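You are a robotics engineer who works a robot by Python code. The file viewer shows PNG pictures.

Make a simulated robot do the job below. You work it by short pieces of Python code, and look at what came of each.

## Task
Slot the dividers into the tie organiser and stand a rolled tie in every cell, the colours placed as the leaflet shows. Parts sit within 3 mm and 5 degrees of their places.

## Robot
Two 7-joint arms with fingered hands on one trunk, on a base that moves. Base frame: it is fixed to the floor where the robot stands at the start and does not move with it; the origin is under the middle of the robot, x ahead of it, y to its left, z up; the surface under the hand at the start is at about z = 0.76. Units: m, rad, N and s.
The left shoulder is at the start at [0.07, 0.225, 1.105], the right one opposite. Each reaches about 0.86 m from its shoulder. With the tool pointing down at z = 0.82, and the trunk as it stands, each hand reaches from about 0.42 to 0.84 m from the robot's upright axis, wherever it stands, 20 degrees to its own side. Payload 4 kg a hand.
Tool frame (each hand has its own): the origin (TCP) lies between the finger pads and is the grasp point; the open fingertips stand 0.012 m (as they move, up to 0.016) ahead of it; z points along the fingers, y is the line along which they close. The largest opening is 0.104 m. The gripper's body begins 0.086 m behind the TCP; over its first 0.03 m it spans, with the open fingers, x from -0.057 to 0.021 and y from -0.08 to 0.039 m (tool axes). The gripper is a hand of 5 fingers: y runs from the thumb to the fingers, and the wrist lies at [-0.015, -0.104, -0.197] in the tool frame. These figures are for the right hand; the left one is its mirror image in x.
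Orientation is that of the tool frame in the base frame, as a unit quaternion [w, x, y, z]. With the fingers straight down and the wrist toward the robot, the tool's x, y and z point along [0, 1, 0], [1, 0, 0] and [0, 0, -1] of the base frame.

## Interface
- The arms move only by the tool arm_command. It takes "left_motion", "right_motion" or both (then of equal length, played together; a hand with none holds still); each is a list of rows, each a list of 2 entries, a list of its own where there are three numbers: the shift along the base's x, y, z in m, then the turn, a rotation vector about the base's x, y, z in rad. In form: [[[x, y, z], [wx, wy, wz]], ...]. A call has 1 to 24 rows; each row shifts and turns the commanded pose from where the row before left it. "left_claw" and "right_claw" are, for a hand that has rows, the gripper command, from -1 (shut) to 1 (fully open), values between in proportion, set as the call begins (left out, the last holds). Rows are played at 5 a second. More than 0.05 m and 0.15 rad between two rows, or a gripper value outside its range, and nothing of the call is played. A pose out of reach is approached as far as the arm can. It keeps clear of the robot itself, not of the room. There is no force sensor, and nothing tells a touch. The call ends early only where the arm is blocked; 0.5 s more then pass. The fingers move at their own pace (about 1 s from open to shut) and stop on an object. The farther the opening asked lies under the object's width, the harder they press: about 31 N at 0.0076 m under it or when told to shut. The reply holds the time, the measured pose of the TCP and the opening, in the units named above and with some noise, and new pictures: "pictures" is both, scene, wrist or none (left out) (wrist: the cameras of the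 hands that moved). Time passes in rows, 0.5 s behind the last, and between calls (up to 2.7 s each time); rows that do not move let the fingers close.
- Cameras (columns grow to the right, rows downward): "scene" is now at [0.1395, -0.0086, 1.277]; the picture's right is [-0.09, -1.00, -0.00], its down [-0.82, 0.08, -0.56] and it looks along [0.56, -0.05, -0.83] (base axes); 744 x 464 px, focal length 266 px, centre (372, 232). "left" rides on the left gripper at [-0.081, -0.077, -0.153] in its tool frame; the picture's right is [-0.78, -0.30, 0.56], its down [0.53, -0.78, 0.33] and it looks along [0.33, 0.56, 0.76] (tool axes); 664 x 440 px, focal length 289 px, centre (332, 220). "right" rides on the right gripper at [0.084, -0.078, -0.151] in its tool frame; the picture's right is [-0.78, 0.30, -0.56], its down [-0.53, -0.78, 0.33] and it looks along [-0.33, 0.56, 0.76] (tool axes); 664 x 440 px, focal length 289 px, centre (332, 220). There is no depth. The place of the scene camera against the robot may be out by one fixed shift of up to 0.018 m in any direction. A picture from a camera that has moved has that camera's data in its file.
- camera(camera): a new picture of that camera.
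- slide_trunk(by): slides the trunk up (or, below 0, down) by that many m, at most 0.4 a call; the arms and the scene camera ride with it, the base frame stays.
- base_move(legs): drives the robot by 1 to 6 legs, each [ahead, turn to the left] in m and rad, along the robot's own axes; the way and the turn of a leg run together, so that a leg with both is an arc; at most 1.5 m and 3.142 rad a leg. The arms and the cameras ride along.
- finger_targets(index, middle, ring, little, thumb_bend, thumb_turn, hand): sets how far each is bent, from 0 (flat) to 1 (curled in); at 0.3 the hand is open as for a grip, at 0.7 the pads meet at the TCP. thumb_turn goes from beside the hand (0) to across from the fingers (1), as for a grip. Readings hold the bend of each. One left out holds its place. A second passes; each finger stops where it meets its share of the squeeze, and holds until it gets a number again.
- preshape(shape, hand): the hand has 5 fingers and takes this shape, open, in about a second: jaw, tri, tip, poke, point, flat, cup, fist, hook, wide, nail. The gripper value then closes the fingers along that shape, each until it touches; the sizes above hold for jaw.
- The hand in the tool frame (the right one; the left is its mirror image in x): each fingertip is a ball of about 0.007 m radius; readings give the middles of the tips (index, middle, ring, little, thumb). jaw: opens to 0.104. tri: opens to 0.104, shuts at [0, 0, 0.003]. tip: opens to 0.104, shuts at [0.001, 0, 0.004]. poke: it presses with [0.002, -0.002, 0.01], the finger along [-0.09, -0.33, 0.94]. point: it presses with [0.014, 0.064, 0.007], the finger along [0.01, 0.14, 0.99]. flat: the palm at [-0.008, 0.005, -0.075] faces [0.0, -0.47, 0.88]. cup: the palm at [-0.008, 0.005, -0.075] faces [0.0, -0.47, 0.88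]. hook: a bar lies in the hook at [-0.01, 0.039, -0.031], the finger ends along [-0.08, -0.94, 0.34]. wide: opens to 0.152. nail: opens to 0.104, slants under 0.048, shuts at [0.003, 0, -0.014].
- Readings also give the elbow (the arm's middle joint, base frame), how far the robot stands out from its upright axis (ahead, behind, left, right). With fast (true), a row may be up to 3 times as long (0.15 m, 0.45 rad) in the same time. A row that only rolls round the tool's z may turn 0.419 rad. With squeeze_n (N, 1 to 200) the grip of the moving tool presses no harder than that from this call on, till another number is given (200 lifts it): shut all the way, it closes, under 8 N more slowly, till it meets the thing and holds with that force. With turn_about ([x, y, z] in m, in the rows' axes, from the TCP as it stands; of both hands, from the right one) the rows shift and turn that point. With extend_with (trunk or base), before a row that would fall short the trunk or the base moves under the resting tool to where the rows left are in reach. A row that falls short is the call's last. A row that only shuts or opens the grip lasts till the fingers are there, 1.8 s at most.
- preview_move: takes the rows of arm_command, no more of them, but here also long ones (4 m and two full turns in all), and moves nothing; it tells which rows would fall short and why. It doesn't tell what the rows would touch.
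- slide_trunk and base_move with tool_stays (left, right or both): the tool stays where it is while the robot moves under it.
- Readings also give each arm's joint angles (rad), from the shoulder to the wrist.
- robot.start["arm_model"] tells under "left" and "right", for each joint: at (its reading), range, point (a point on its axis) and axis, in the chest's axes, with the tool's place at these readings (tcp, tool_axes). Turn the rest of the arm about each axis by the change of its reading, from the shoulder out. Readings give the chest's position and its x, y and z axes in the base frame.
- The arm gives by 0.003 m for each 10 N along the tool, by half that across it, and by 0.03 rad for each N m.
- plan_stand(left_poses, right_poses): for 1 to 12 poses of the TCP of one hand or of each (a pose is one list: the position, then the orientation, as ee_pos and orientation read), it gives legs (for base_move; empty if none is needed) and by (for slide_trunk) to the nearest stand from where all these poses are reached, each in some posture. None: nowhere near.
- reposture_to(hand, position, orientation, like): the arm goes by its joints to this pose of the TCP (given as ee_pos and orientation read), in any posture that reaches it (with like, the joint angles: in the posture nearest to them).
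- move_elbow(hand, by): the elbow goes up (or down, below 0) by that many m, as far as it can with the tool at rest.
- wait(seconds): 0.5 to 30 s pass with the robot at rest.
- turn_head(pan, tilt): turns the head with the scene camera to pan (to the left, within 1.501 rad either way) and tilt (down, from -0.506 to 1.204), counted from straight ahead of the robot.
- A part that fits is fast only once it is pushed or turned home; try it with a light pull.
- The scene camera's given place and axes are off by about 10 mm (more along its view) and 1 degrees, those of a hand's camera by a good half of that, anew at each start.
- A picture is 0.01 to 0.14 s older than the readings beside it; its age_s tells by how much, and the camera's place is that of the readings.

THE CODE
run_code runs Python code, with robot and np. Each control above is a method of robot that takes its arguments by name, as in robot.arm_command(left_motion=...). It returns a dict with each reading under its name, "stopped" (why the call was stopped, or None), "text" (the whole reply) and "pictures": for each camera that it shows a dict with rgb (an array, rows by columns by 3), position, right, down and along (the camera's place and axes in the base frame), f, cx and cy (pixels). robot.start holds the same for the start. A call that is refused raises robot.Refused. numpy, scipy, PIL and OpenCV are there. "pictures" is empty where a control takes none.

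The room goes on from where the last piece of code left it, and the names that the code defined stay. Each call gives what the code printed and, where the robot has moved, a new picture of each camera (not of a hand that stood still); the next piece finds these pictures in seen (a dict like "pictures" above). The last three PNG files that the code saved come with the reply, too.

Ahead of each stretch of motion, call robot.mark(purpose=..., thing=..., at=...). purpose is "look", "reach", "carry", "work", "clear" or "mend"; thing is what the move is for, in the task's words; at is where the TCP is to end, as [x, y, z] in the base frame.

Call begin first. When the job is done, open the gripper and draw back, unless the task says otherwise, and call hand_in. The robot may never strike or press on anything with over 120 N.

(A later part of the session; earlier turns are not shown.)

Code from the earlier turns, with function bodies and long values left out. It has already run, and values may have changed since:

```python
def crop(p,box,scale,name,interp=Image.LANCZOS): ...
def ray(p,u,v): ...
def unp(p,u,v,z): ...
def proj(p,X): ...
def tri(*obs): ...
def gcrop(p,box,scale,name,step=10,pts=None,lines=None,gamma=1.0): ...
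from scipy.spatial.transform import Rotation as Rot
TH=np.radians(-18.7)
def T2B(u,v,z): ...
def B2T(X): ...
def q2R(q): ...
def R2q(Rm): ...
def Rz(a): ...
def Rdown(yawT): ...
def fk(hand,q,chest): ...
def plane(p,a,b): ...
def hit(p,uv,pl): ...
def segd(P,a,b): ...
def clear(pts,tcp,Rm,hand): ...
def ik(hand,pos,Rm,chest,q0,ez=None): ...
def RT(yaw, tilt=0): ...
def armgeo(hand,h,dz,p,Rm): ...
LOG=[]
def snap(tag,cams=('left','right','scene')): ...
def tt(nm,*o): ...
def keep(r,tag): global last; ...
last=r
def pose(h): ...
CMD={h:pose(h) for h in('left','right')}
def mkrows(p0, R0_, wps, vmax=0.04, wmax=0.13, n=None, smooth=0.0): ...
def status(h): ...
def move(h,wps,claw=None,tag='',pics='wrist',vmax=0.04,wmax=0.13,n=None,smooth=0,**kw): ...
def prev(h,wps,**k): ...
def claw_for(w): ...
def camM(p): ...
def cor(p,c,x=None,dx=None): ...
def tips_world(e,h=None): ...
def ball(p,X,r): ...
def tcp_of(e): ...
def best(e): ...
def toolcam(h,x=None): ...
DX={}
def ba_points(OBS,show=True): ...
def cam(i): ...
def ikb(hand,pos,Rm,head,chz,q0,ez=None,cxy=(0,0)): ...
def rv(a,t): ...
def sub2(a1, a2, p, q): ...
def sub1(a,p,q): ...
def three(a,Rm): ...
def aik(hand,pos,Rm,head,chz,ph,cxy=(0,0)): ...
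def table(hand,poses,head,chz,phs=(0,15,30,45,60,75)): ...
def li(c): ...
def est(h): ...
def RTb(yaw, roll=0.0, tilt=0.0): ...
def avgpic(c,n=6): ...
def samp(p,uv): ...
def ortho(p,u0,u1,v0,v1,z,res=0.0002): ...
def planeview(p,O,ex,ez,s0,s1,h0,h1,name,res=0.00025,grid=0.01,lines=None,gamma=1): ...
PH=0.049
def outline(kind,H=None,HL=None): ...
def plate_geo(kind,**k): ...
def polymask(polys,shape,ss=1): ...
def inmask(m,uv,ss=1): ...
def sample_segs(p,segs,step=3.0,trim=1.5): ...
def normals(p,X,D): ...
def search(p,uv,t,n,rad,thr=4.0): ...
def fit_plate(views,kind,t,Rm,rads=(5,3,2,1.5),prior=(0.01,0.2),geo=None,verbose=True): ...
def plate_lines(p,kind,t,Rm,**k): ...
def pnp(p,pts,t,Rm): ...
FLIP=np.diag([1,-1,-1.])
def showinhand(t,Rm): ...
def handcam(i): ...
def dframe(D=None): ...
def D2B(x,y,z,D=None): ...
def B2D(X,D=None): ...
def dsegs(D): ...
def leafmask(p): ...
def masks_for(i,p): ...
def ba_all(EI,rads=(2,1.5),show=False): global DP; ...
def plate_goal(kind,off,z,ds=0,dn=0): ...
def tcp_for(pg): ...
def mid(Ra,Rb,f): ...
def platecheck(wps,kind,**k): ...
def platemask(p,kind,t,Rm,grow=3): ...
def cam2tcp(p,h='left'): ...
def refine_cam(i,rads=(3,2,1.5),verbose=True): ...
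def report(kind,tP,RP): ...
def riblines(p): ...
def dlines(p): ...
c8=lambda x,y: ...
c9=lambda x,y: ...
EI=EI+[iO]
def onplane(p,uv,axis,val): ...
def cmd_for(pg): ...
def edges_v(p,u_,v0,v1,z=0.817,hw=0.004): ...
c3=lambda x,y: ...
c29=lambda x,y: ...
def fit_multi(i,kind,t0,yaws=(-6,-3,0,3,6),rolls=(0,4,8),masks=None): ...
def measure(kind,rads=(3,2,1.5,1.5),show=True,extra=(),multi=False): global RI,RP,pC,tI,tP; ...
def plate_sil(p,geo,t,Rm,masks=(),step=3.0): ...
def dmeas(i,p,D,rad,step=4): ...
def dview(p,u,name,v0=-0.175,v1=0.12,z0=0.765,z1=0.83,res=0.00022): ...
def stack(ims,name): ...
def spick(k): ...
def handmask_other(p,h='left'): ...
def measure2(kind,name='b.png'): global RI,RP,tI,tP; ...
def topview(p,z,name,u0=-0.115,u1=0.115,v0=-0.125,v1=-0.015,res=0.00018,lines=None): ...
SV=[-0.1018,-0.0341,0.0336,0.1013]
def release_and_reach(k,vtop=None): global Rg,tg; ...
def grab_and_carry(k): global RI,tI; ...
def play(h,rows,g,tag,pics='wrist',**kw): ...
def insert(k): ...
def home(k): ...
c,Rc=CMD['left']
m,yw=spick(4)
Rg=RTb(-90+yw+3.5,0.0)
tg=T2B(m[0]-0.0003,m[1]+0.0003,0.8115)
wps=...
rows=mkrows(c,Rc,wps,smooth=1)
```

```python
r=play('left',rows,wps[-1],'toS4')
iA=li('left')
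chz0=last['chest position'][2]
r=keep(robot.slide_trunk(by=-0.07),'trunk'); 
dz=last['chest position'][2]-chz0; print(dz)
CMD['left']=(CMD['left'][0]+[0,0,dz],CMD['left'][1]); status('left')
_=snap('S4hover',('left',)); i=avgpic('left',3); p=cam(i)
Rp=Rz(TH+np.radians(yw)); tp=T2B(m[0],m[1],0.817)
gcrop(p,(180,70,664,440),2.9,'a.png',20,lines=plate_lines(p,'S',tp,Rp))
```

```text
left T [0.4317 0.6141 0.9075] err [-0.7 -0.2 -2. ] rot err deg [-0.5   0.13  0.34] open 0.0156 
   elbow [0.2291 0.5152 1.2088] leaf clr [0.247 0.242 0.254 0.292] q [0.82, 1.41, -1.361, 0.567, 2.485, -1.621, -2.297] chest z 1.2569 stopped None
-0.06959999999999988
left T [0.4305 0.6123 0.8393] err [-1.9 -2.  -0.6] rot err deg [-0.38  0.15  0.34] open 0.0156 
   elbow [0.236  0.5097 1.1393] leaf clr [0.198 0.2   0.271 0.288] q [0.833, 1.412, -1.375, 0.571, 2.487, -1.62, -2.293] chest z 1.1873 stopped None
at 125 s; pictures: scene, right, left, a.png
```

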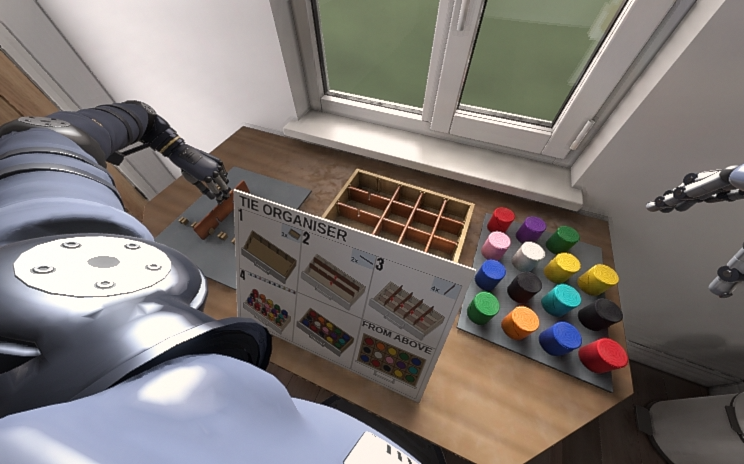

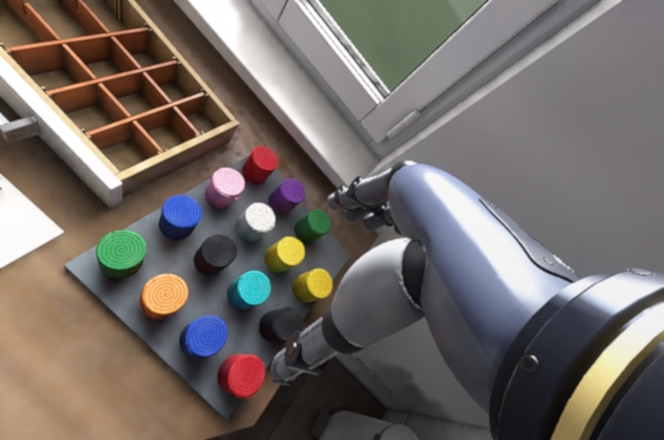

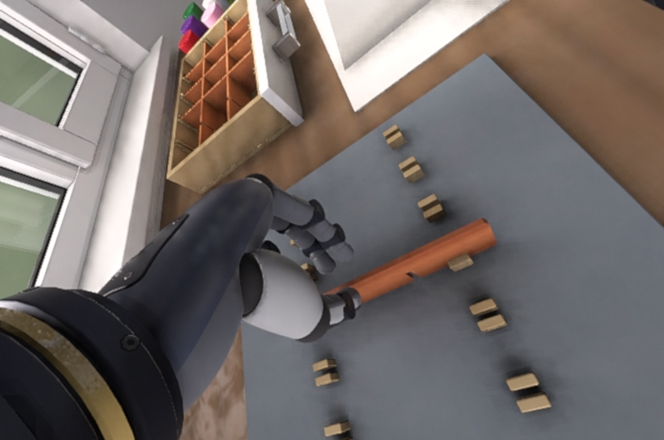

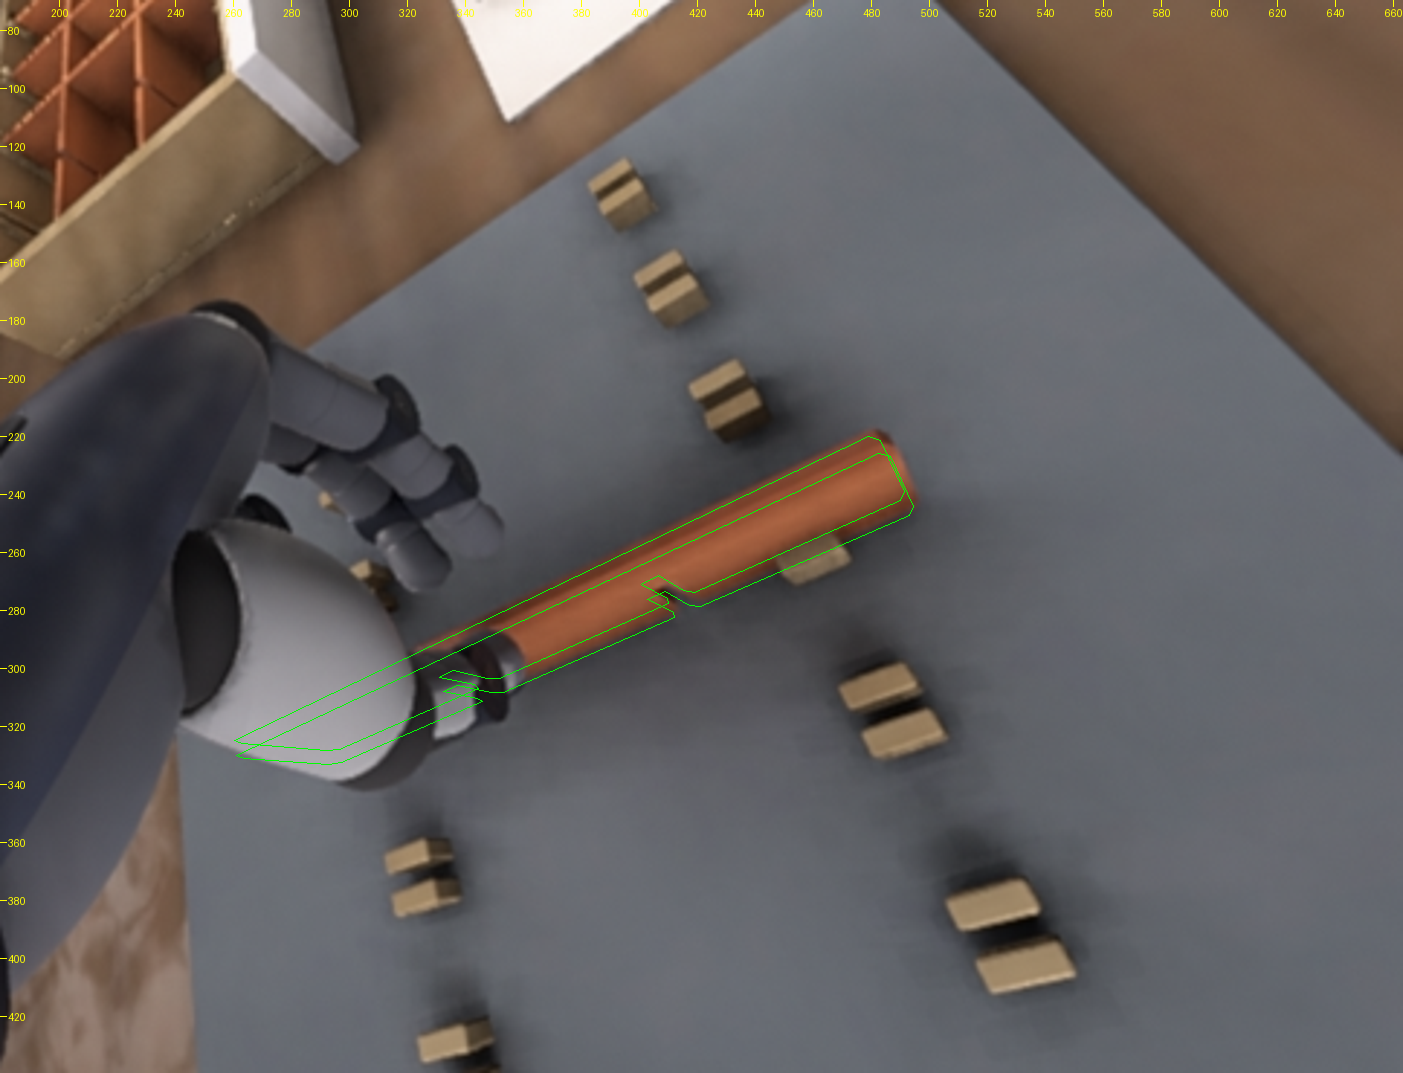

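```python
_=snap('tiesR_low',('right','scene')); iRlow=avgpic('right',6); iSlow=avgpic('scene',6)
tg=T2B(m[0]-0.001,m[1]-0.0005,0.8115)
print(robot.preview_move(left_motion=mkrows(*CMD['left'],[(tg,Rg)],vmax=0.012))['text'][:200])
move('left',[(tg+[0,0,0.014],Rg),(tg,Rg)],tag='down',vmax=0.012,pics=None)
r=move('left',[(tg,Rg)],claw=-1,tag='grip',n=2,pics='wrist'); print(r['left_fingertips'])
```

```text
every row is in reach
left fingertips at the last pose, as now bent (base frame): [[0.593, 0.43, 0.806], [0.609, 0.426, 0.806], [0.63, 0.443, 0.865], [0.641, 0.442, 0.872], [0.608, 0.459, 0.807]]
left T [0.4305 0.6108 0.8094] err [-1.2 -2.7 -2.1] rot err deg [-0.38  0.15  0.45] open 0.0156 
   elbow [0.2452 0.5034 1.1236] leaf clr [0.177 0.178 0.279 0.287] q [0.77, 1.337, -1.372, 0.471, 2.522, -1.613, -2.353] chest z 1.1873 stopped None
left T [0.4303 0.6108 0.8099] err [-1.4 -2.7 -1.6] rot err deg [-0.27  0.18  0.34] open 0.0 
   elbow [0.2455 0.5032 1.1217] leaf clr [0.177 0.179 0.279 0.287] q [0.771, 1.339, -1.372, 0.473, 2.52, -1.613, -2.353] chest z 1.1873 stopped None
[[-0.0079, 0.0057, 0.0041], [0.0078, 0.0064, 0.004], [0.0247, -0.0077, -0.0594], [0.0358, -0.0088, -0.066], [-0.0005, -0.0062, 0.002]]
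at 128 s; pictures: scene, left
```

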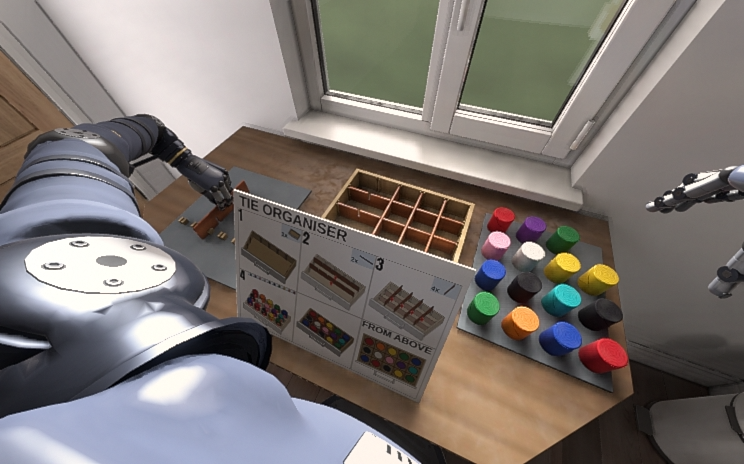

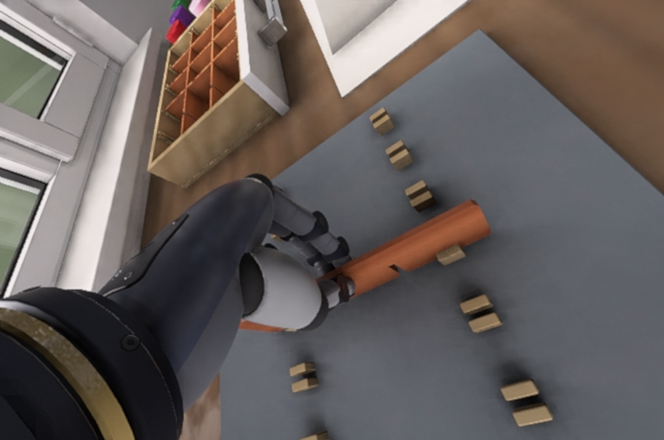

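```python
SV[3]=0.1017
tI=np.array([0,0.0003,-0.0065]); RI=FLIP@Rot.from_rotvec(np.radians([4.0,-1.2,-4.2])).as_matrix()
g=tcp_for(plate_goal('S',SV[3],0.828+PH))
robot.mark(purpose='carry',thing='fourth short divider',at=D2B(0,SV[3],0.811).tolist())
chz0=last['chest position'][2]
r=keep(robot.slide_trunk(by=0.07),'trunk'); dz=last['chest position'][2]-chz0
CMD['left']=(CMD['left'][0]+[0,0,dz],CMD['left'][1]); status('left')
wps=[(T2B(0.47,0.565,0.90),Rg),(T2B(0.56,0.42,0.905),mid(Rg,g[1],0.4)),(T2B(0.593,0.295,0.90),g[1]),(g[0]+[0,0,0.02],g[1]),g]
rows=mkrows(*CMD['left'],wps,vmax=0.04,wmax=0.12,smooth=1); print(len(rows))
t=robot.preview_move(left_motion=rows)['text']; print(t[:200])
if t.startswith('every row'):
    play('left',rows,g,'carryS4'); measure('S'); measure2('S')
```

```text
left T [0.43   0.6129 0.8799] err [-1.7 -0.6 -0.6] rot err deg [-0.27  0.18  0.45] open 0.0 
   elbow [0.2448 0.5022 1.1913] leaf clr [0.225 0.219 0.259 0.288] q [0.773, 1.339, -1.382, 0.473, 2.527, -1.607, -2.354] chest z 1.2563 stopped None
12
every row is in reach
left fingertips at the last pose, as now bent (base frame): [[0.632, 0.046, 0.867], [0.648, 0.041, 0.866], [0.67, 0.051, 0.935], [0.682, 0.05, 0.939], [0.644, 0.056, 0.868]]
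left T [0.5923 0.2504 0.8711] err [-1.1 -3.1  0.6] rot err deg [-0.19  0.18  0.18] open 0.0 
   elbow [0.3208 0.4446 1.1643] leaf clr [0.154 0.127 0.248 0.156] q [1.025, 1.049, -1.358, 1.182, 2.196, -1.075, -1.499] chest z 1.2584 stopped None
n [123] med res 0.27 sd mm [0.3  0.42 0.84] deg [0.24 0.48 0.17]
scores [0.76, 0.76, 0.76, 0.76, 0.76]
n [130] med res 0.09 sd mm [0.22 0.35 0.56] deg [0.21 0.34 0.17]
score 0.76
in hand mm [ 0.92  0.62 -8.48] rot deg (roll,pitch,yaw in plate axes) [ 5.27 -1.26 -1.01]
cam shift [-0.38  0.69  0.41] [ 0.03 -0.08  0.02] {0: (26, -0.04), 1: (93, 0.03), 2: (47, 0.21), 3: (95, 0.46), 4: (30, 0.18), 5: (93, -0.11), 6: (49, -0.33), 7: (132, -0.13), 9: (11, -0.0), 10: (2, -0.13)}
near/right top [-98.6  94.5 879.7] bottom [-98.8  95.5 830.7]
middle top [ -0.4 100.2 879.6] bottom [ -0.5 101.2 830.6]
far/left top [ 97.8 106.  879.5] bottom [ 97.7 106.9 830.5]
tcp seen - cmd [-1.1004 -1.3677  0.6553] [-0.17 -0.01  0.16]
n [131, 61] med res 0.18 sd mm [0.14 0.11 0.16] deg [0.12 0.16 0.08]
in hand mm [ 0.96  1.21 -7.02] rot deg (roll,pitch,yaw in plate axes) [ 5.45 -1.1  -1.  ]
near/right top [-98.6  93.8 878.6] bottom [-98.8  94.9 829.6]
middle top [ -0.3  99.5 878.2] bottom [ -0.6 100.7 829.2]
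far/left top [ 97.9 105.3 877.8] bottom [ 97.6 106.4 828.8]
at 132 s; pictures: scene, right, left, a.png, b.png
```

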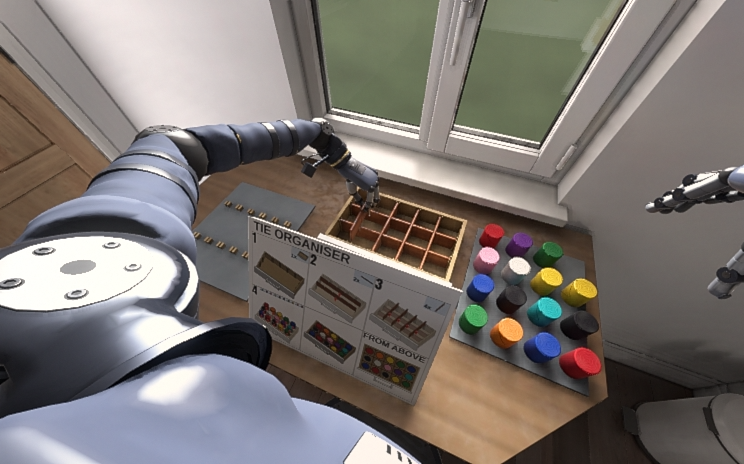

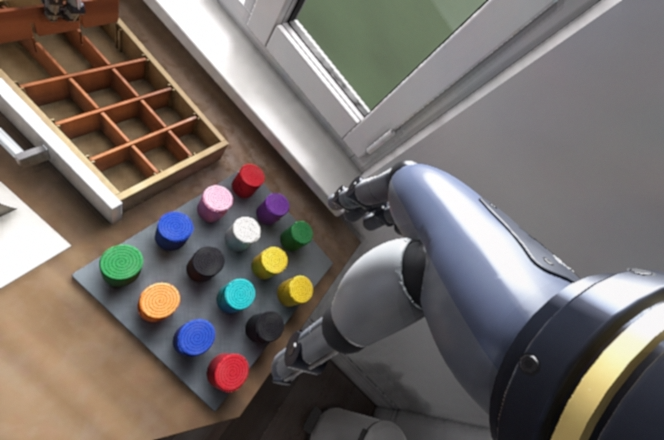

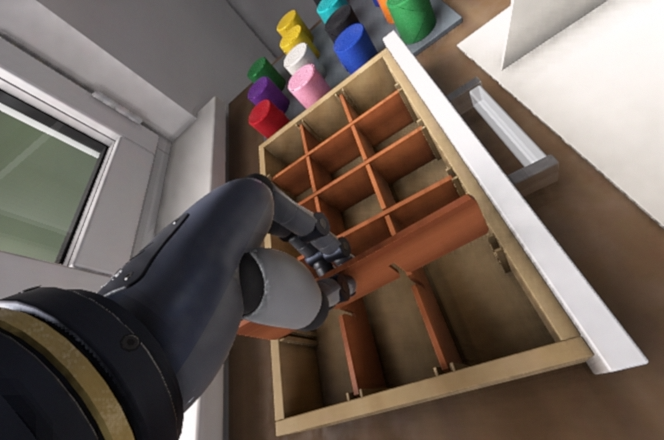

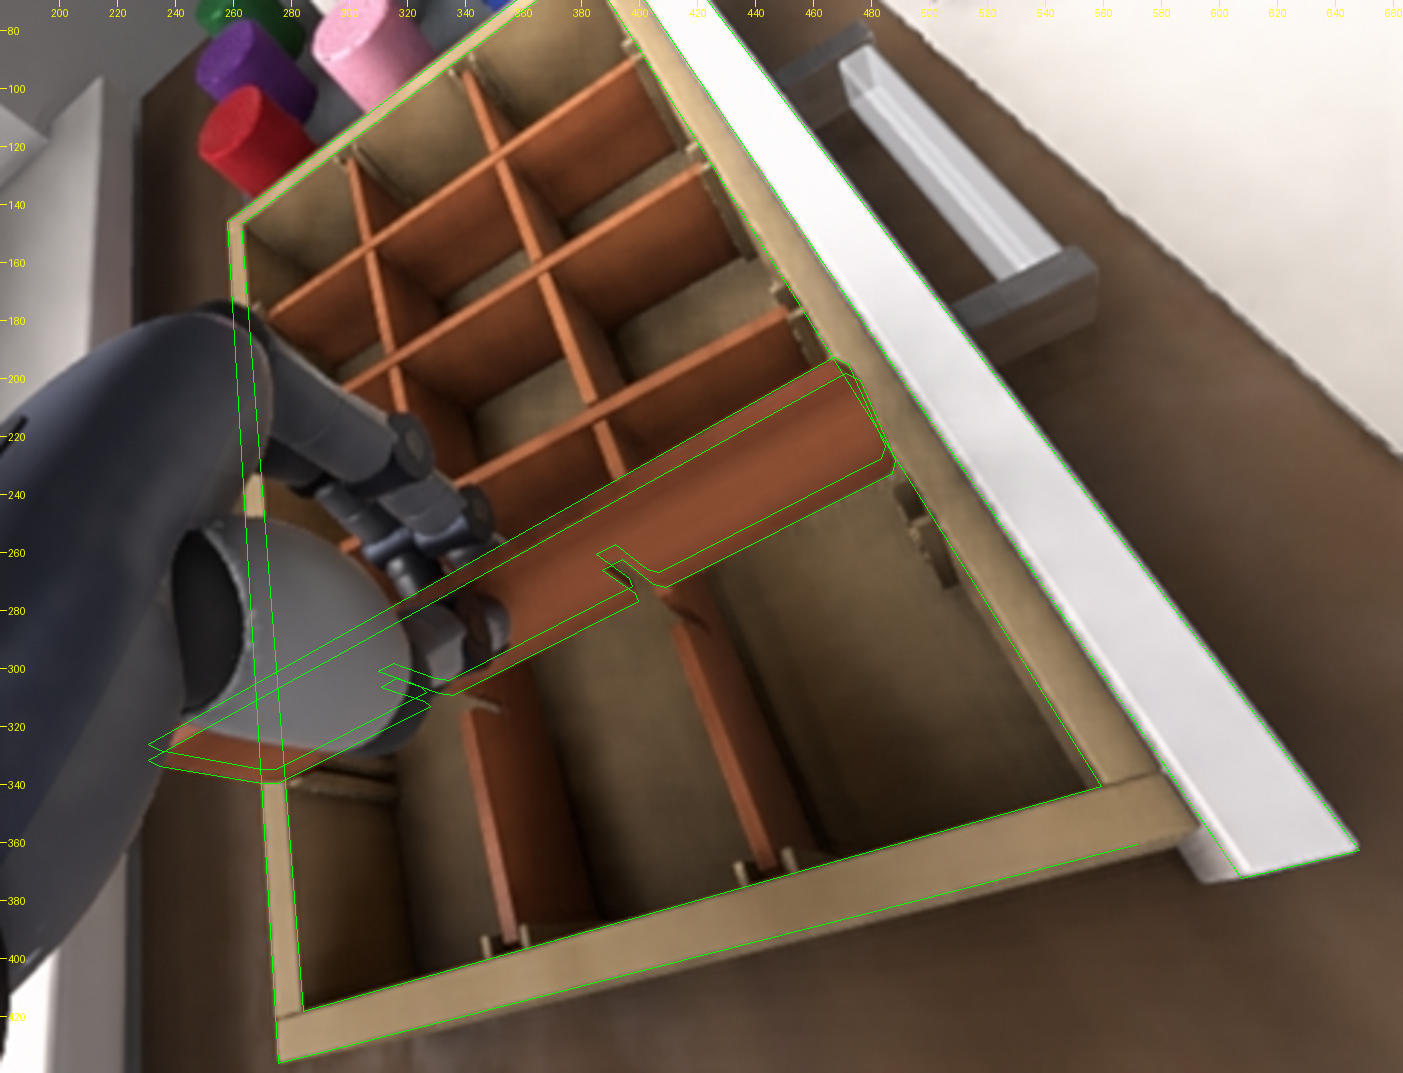

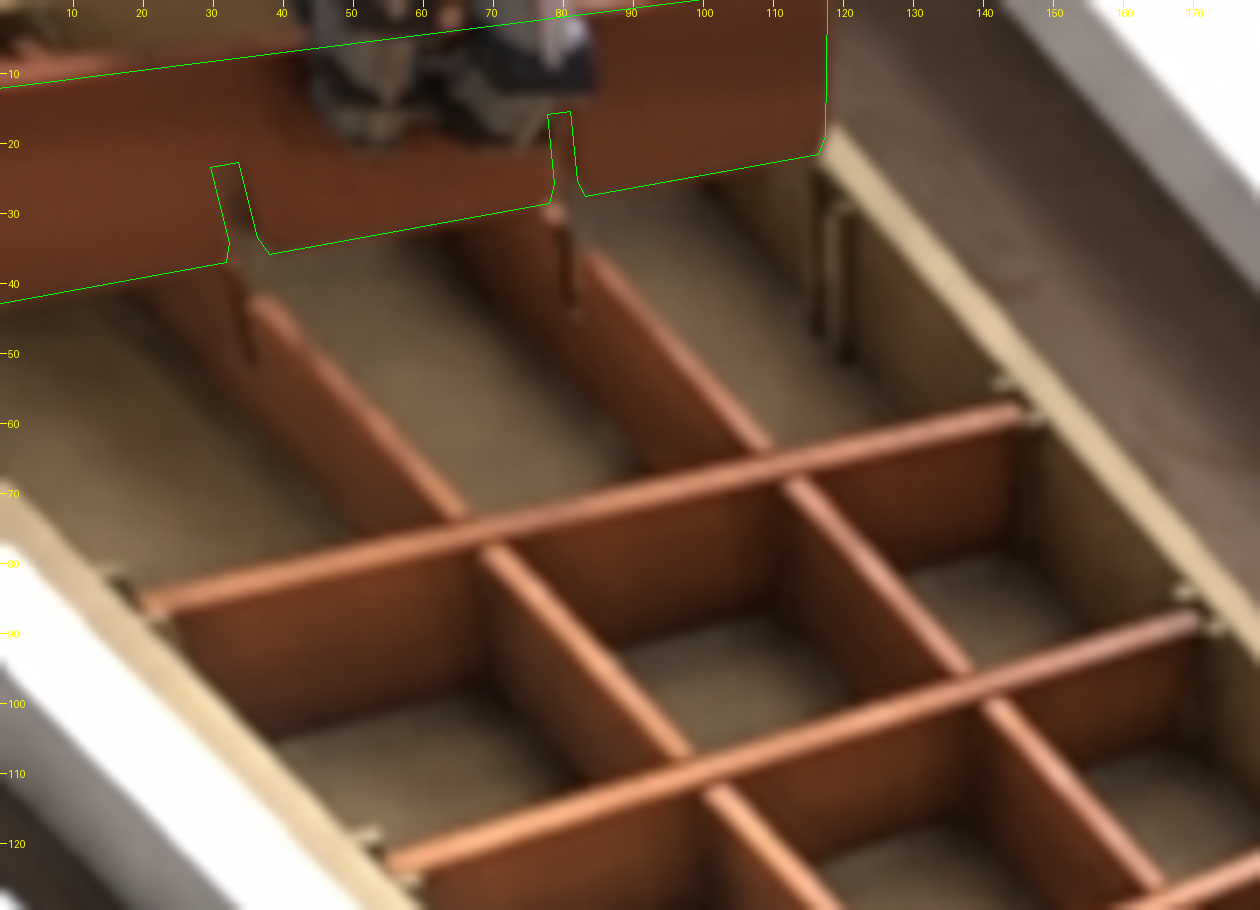

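```python
g=cmd_for(plate_goal('S',SV[3],0.8255+PH))
move('left',[g],tag='alignS4',n=2)
measure('S'); measure2('S')
```

```text
left T [0.592  0.253  0.8667] err [-1.6 -2.5 -0. ] rot err deg [-0.39  0.16  0.4 ] open 0.0 
   elbow [0.3252 0.4397 1.1629] leaf clr [0.147 0.123 0.253 0.16 ] q [1.011, 1.023, -1.339, 1.115, 2.227, -1.136, -1.592] chest z 1.2584 stopped None
n [130] med res 0.13 sd mm [0.24 0.4  0.58] deg [0.23 0.44 0.2 ]
score 0.78
in hand mm [ 1.1   0.37 -8.66] rot deg (roll,pitch,yaw in plate axes) [ 5.14 -0.78 -1.12]
cam shift [-0.58  0.77  0.42] [ 0.14 -0.01 -0.03] {0: (21, -0.21), 1: (94, 0.07), 2: (46, 0.19), 3: (90, 0.63), 4: (25, 0.17), 5: (79, -0.09), 6: (47, -0.32), 7: (126, -0.19), 9: (11, 0.44), 10: (2, 0.08)}
near/right top [-98.5 103.4 876.9] bottom [-98.9 103.  827.9]
middle top [ -0.1 103.3 876.2] bottom [ -0.5 102.9 827.2]
far/left top [ 98.2 103.3 875.5] bottom [ 97.9 102.9 826.5]
tcp seen - cmd [-1.1873 -0.6637  0.8381] [-0.35  0.12  0.26]
n [130, 66] med res 0.18 sd mm [0.21 0.11 0.15] deg [0.12 0.16 0.08]
in hand mm [ 1.1   1.24 -6.89] rot deg (roll,pitch,yaw in plate axes) [ 5.46 -1.08 -0.97]
near/right top [-98.6 102.1 874.8] bottom [-98.7 101.9 825.8]
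middle top [ -0.2 102.3 874.5] bottom [ -0.3 102.2 825.5]
far/left top [ 98.2 102.5 874.3] bottom [ 98.1 102.4 825.3]
at 133 s; pictures: scene, left, a.png, b.png
```

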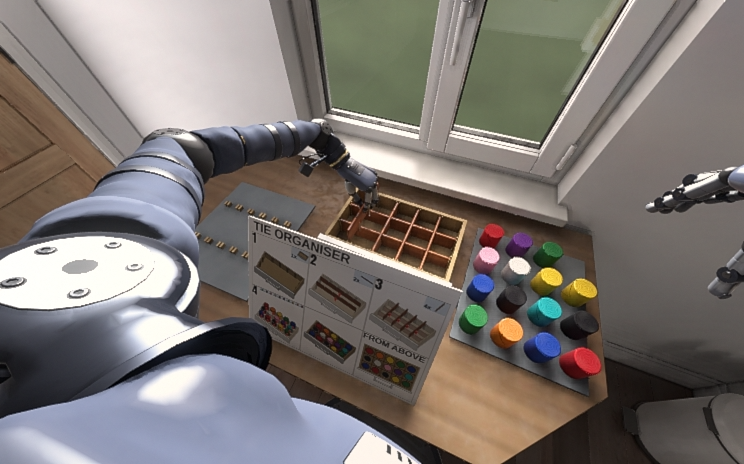

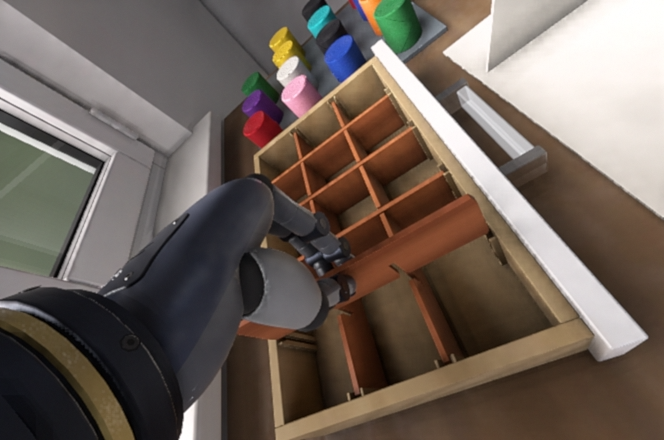

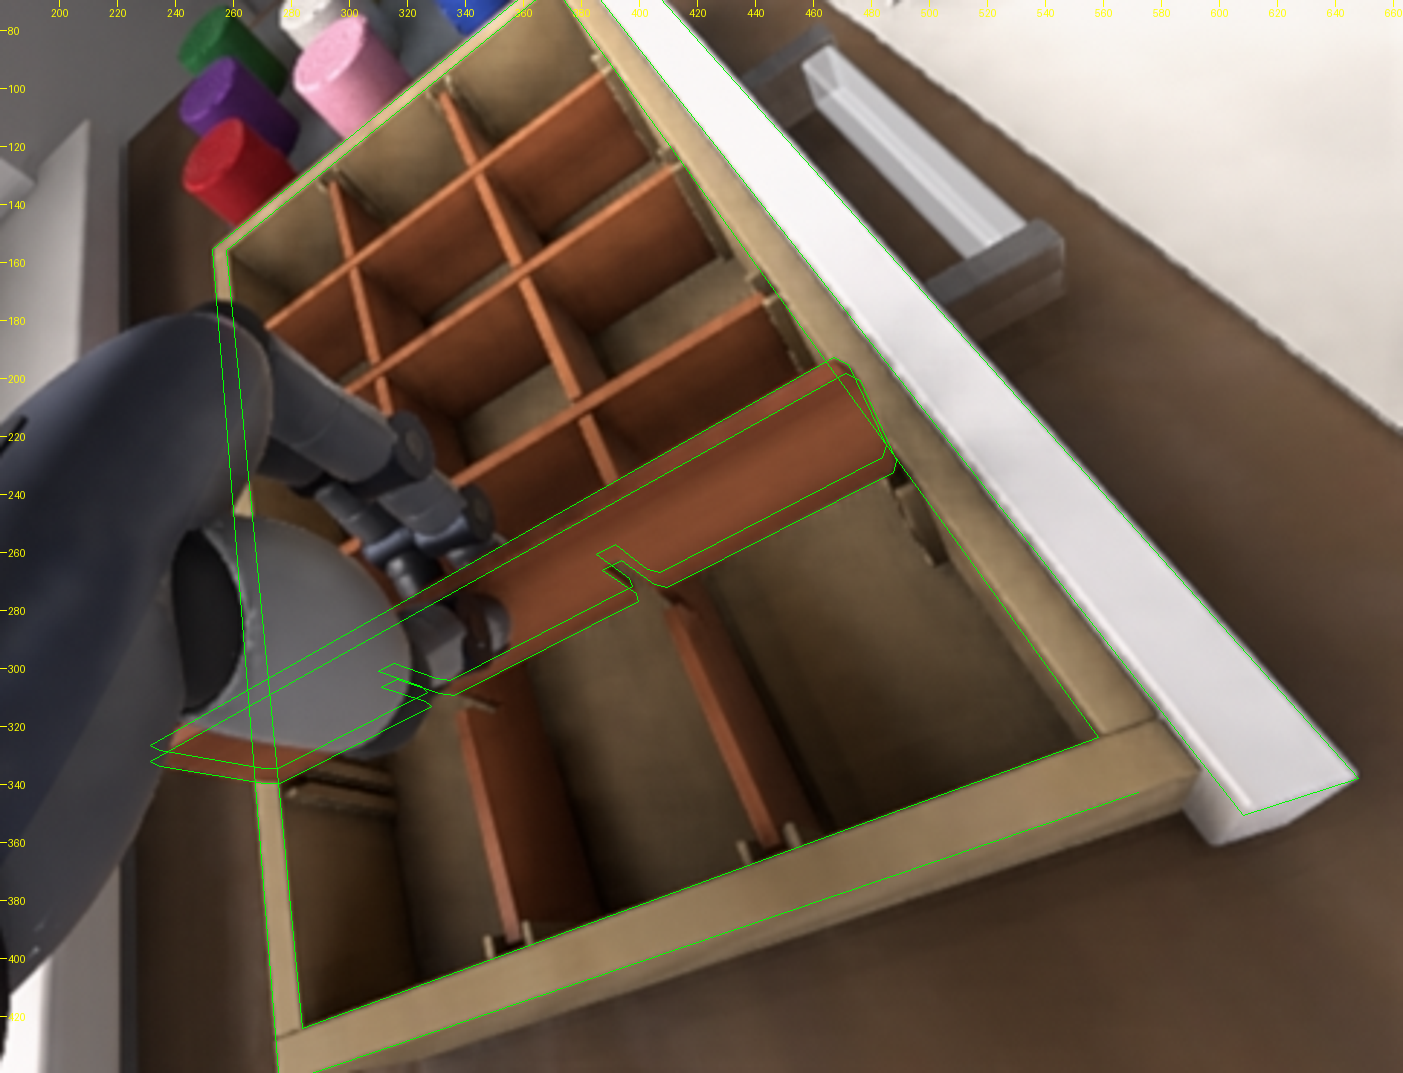

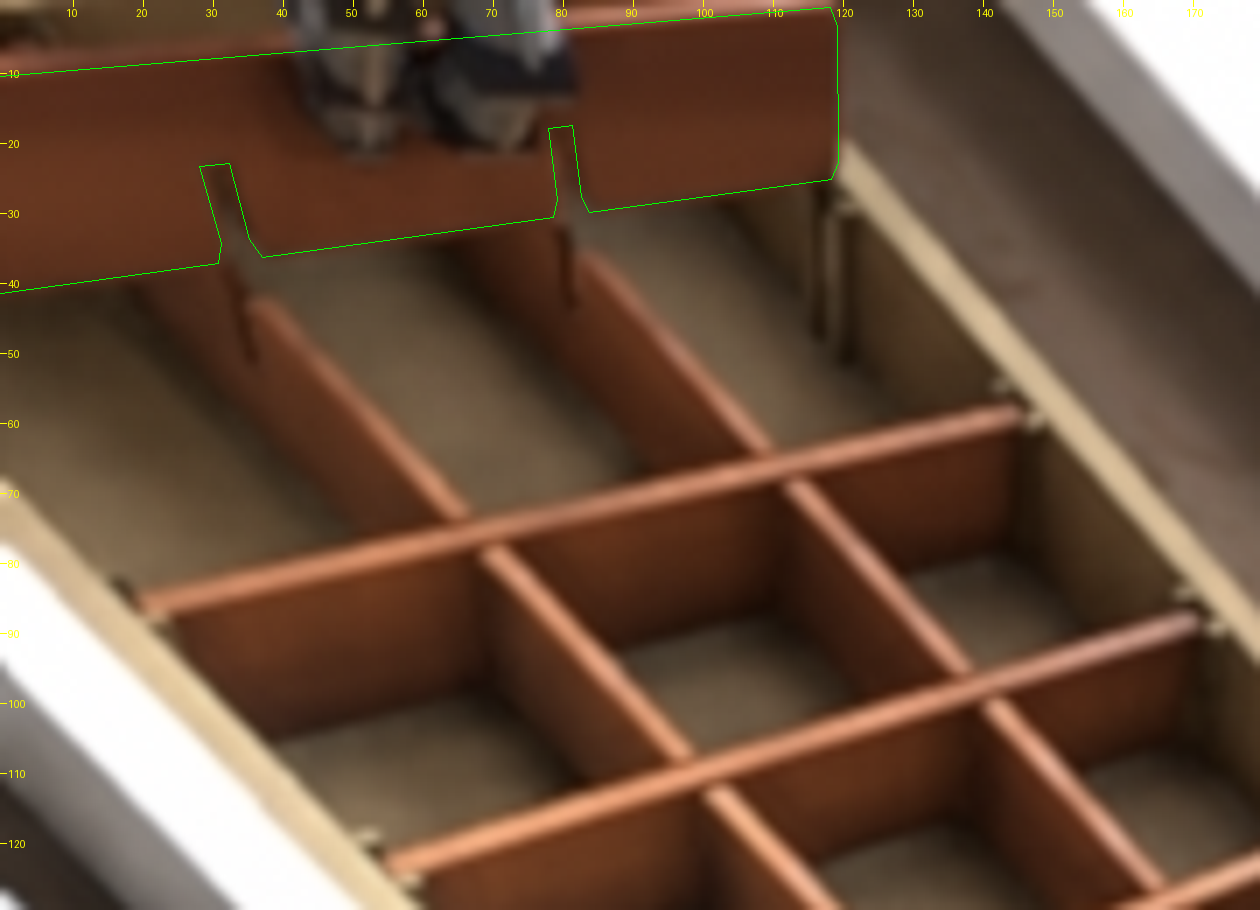

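```python
ok4=insert(4); print(ok4)
hc=handcam(li('left')); gcrop(hc,(220,120,560,400),4,'b.png',20,lines=plate_lines(hc,'S',tI,RI))
if ok4: home(4)
```

```text
left T [0.5933 0.2524 0.8284] err [-0.2 -2.5  0.2] rot err deg [-0.06  0.03  0.54] open 0.0 
   elbow [0.3311 0.4248 1.1436] leaf clr [0.124 0.101 0.257 0.168] q [0.948, 0.962, -1.325, 1.026, 2.222, -1.11, -1.662] chest z 1.2584 stopped None
same pose score 0.67 give mm -1.1
True
left T [0.5924 0.2531 0.8098] err [-1.1 -1.8  1.4] rot err deg [-0.04 -0.08  0.54] open 0.0 
   elbow [0.3327 0.4189 1.1289] leaf clr [0.11  0.088 0.258 0.173] q [0.918, 0.92, -1.311, 0.956, 2.225, -1.11, -1.709] chest z 1.2578 stopped None
cam shift [-0.12  0.89  0.17] [ 0.05  0.08 -0.15] {0: (39, 0.24), 1: (102, -0.03), 2: (52, 0.11), 3: (108, 0.43), 4: (40, 0.22), 5: (82, -0.1), 6: (53, -0.58), 7: (132, -0.75), 9: (9, 0.03)}
at 136 s; pictures: scene, left, b.png, a.png
```

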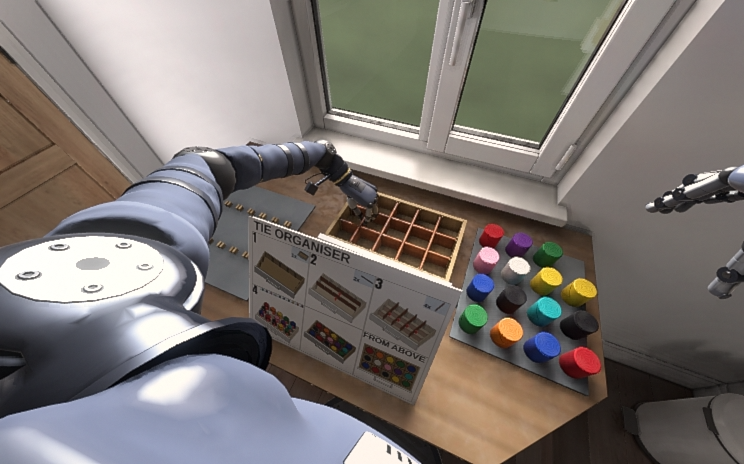

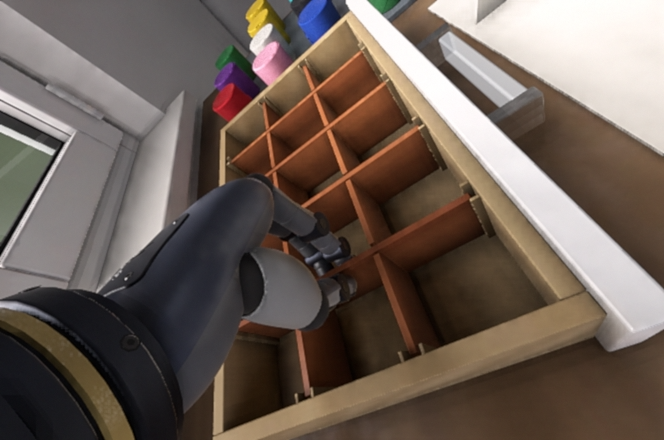

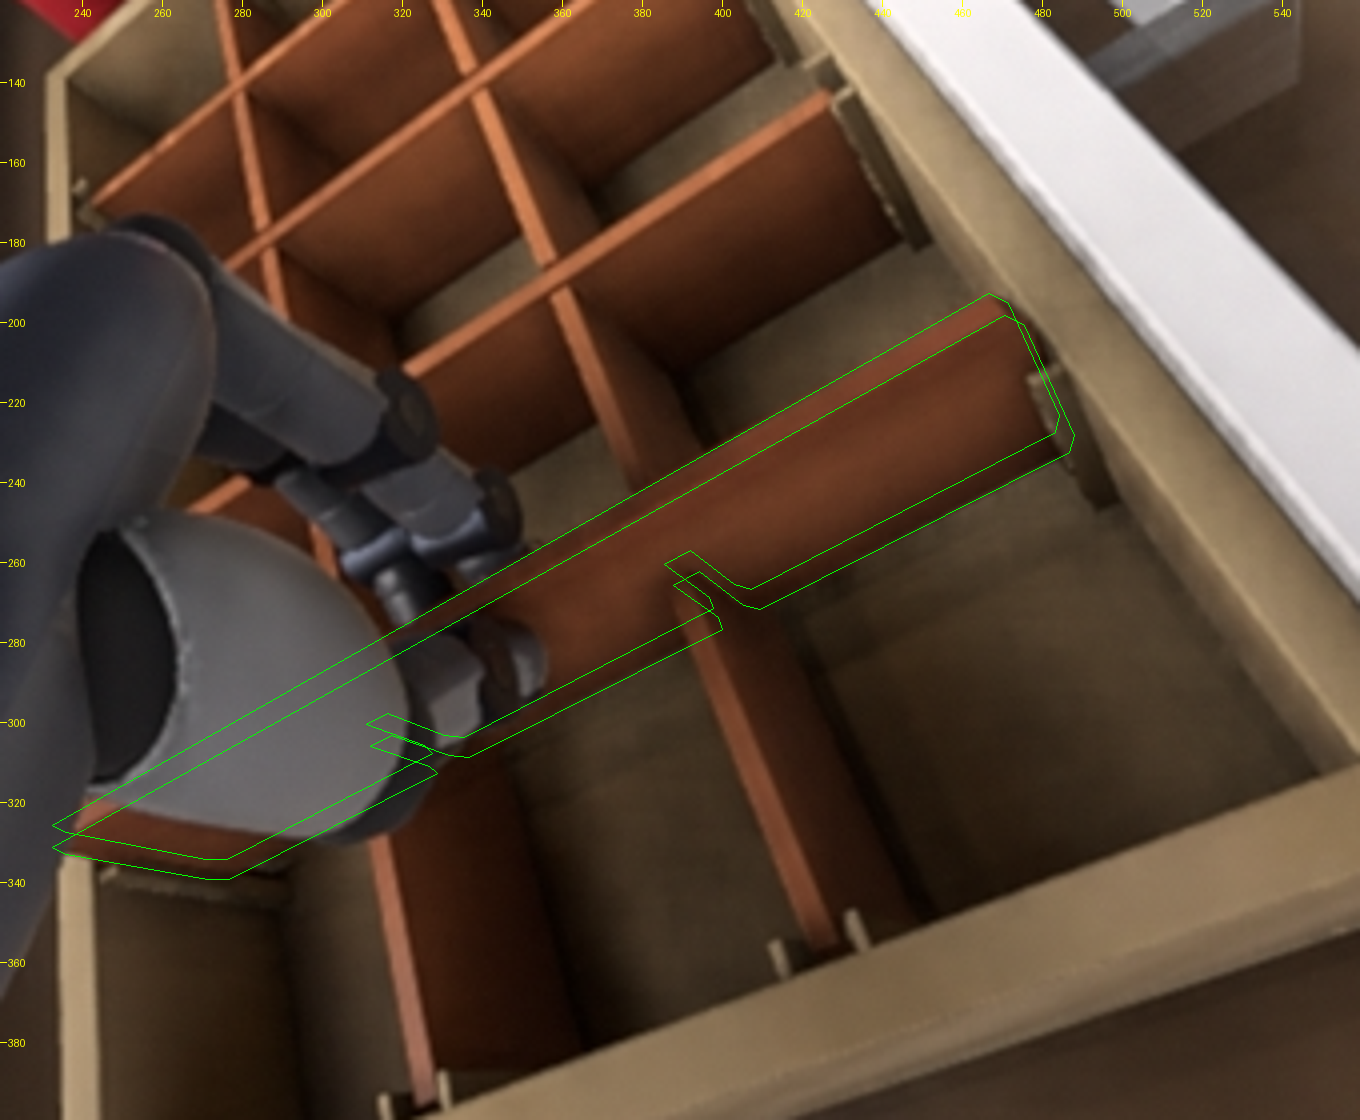

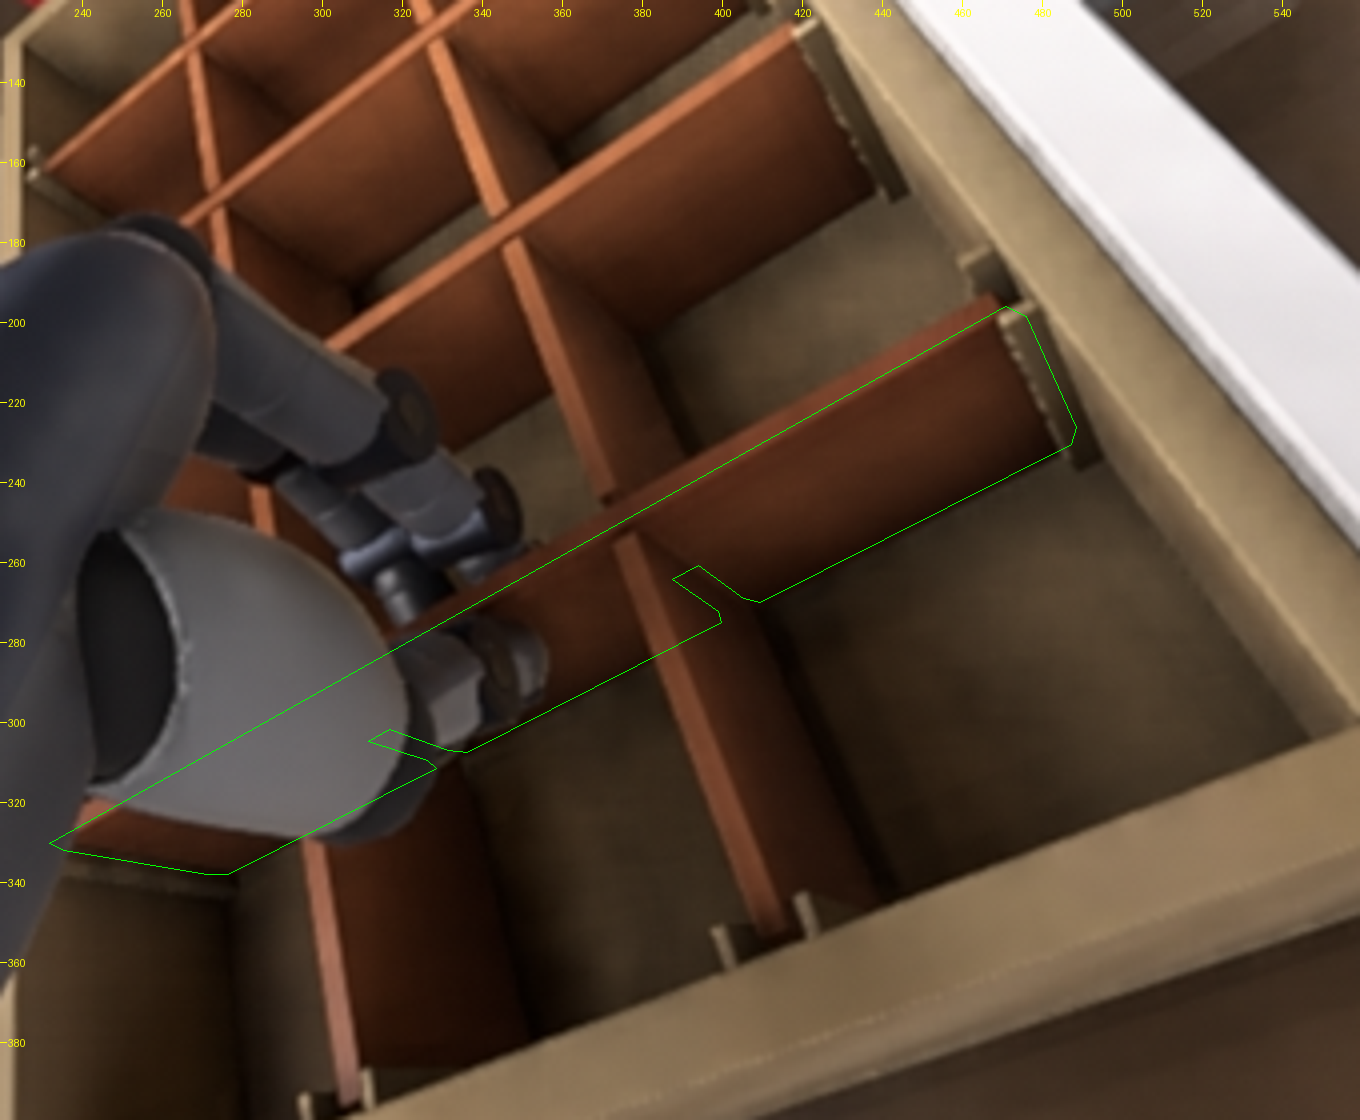

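```python
for i,e in enumerate(LOG):
    if e['cam']!='left' or i in DX: print(i,e['cam'],e['tag'],B2T(np.array(e['p']['position'])).round(3),'DX' if i in DX else '', 'EI' if i in EI else '')
```

```text
0 scene start [0.135 0.037 1.277] DX EI
1 right start [ 0.353 -0.183  1.165] DX EI
2 left start [0.45  0.128 1.183] DX EI
3 left up [0.451 0.129 1.332] DX EI
4 right up [ 0.354 -0.184  1.314] DX EI
5 scene up [0.135 0.037 1.426] DX EI
6 scene L_a [0.135 0.037 1.429]  
7 left L_a [0.391 0.339 1.253] DX EI
8 scene L_b [0.135 0.037 1.429]  
10 left L_c [0.37  0.539 1.156] DX EI
11 scene turn [ 0.135 -0.036  1.427]  
12 scene head [0.135 0.028 1.431] DX EI
13 left L_d [0.374 0.538 1.155] DX EI
14 right L_d [ 0.353 -0.187  1.316] DX EI
15 left L1_hover [0.359 0.52  1.007] DX EI
18 left L1_lift [0.367 0.516 1.053] DX EI
19 scene L1_over [0.135 0.028 1.431]  
20 left L1_over [0.533 0.068 1.018] DX EI
21 right L1_over [ 0.353 -0.187  1.316]  
22 left L1_al [0.531 0.076 1.011] DX 
23 left L1_in1 [0.533 0.075 0.985] DX 
24 left L1_home [0.533 0.074 0.956] DX 
26 left L1_pull [0.534 0.075 0.962] DX 
27 scene L2_hover [0.135 0.028 1.429] DX 
29 right L2_hover [ 0.352 -0.187  1.316] DX 
35 left L2_over [0.472 0.074 1.028] DX 
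36 left L2_in1 [0.473 0.074 0.992] DX 
37 left L2_regrip0 [0.49  0.057 0.961] DX 
39 left L2_lift2a [0.488 0.06  0.97 ] DX 
40 left L2_over2 [0.473 0.064 1.012] DX 
41 left L2_in2 [0.468 0.068 0.996] DX 
42 right x [ 0.352 -0.188  1.315]  
43 scene x [0.135 0.027 1.429]  
44 left L2_in3 [0.469 0.079 0.989] DX 
45 left L2_home [0.469 0.069 0.954] DX 
46 scene S1_hover [0.135 0.028 1.429]  
49 left S1_over [0.511 0.135 1.022] DX 
50 right m2 [ 0.352 -0.187  1.316] DX 
51 left S1_al [0.51  0.134 1.016] DX 
52 right m2 [ 0.352 -0.187  1.315] DX 
53 left S1_in1 [0.509 0.134 0.98 ] DX 
54 left S1_home [0.508 0.133 0.959] DX 
56 left S2_over [0.509 0.201 1.02 ] DX 
57 right m2 [ 0.352 -0.187  1.315] DX 
58 left S2_al [0.513 0.213 1.011] DX 
59 right m2 [ 0.352 -0.187  1.315] DX 
61 left home [0.512 0.213 0.953] DX 
63 left S3_over [0.508 0.269 1.018] DX 
64 right m2 [ 0.354 -0.188  1.316] DX 
65 left S3_al [0.512 0.271 1.017] DX 
66 right m2 [ 0.354 -0.188  1.316] DX 
67 left in1 [0.511 0.269 0.977] DX 
68 right m2 [ 0.353 -0.188  1.316] DX 
69 left home [0.511 0.27  0.959] DX 
72 right tiesR_low [ 0.353 -0.187  1.247]  
73 scene tiesR_low [0.134 0.028 1.363]  
75 left carryS4 [0.51  0.335 1.019] DX 
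76 right m2 [ 0.352 -0.186  1.315] DX 
77 left alignS4 [0.516 0.346 1.014] DX 
78 right m2 [ 0.352 -0.186  1.315] DX 
80 left home [0.516 0.345 0.956] DX 
at 136 s; pictures: none, as the robot has not moved
```

```python
pR=refine_cam(iRlow)
TN=['green0','orange','blue0','red0','blue1','black0','teal','black1','pink','white','yellow0','yellow1','red1','purple','green1']
px=[(121,253),(164,295),(204,337),(243,375),(180,214),(217,250),(251,289),(283,322),(227,182),(259,216),(288,251),(316,283),(263,159),(291,192),(317,222)]
gcrop(pR,(70,130,370,420),4.5,'a.png',20,pts=px)
# top-ellipse guess for a few heights
for z in (0.81,0.82,0.83):
    print(z,[B2T(unp(pR,*px[k],z))[:2].round(3) for k in (0,3,12,14)])
p=cam(77); gcrop(p,(220,0,460,160),5.5,'b.png',20)
p=cam(51); gcrop(p,(200,0,560,240),3.8,'c.png',20)
```

```text
cam shift [-0.71 -0.27  0.27] [ 0.01 -0.    0.  ] {0: (52, 0.16), 2: (38, 0.3), 3: (58, -0.22), 4: (53, -0.06), 6: (40, -0.23), 7: (61, -0.02), 8: (55, 0.1), 10: (2, 0.21)}
0.81 [array([ 0.425, -0.102]), array([ 0.423, -0.33 ]), array([ 0.697, -0.101]), array([ 0.695, -0.257])]
0.82 [array([ 0.424, -0.104]), array([ 0.421, -0.327]), array([ 0.689, -0.103]), array([ 0.687, -0.255])]
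0.83 [array([ 0.422, -0.106]), array([ 0.42 , -0.324]), array([ 0.682, -0.105]), array([ 0.68 , -0.254])]
at 136 s; pictures: a.png, b.png, c.png
```

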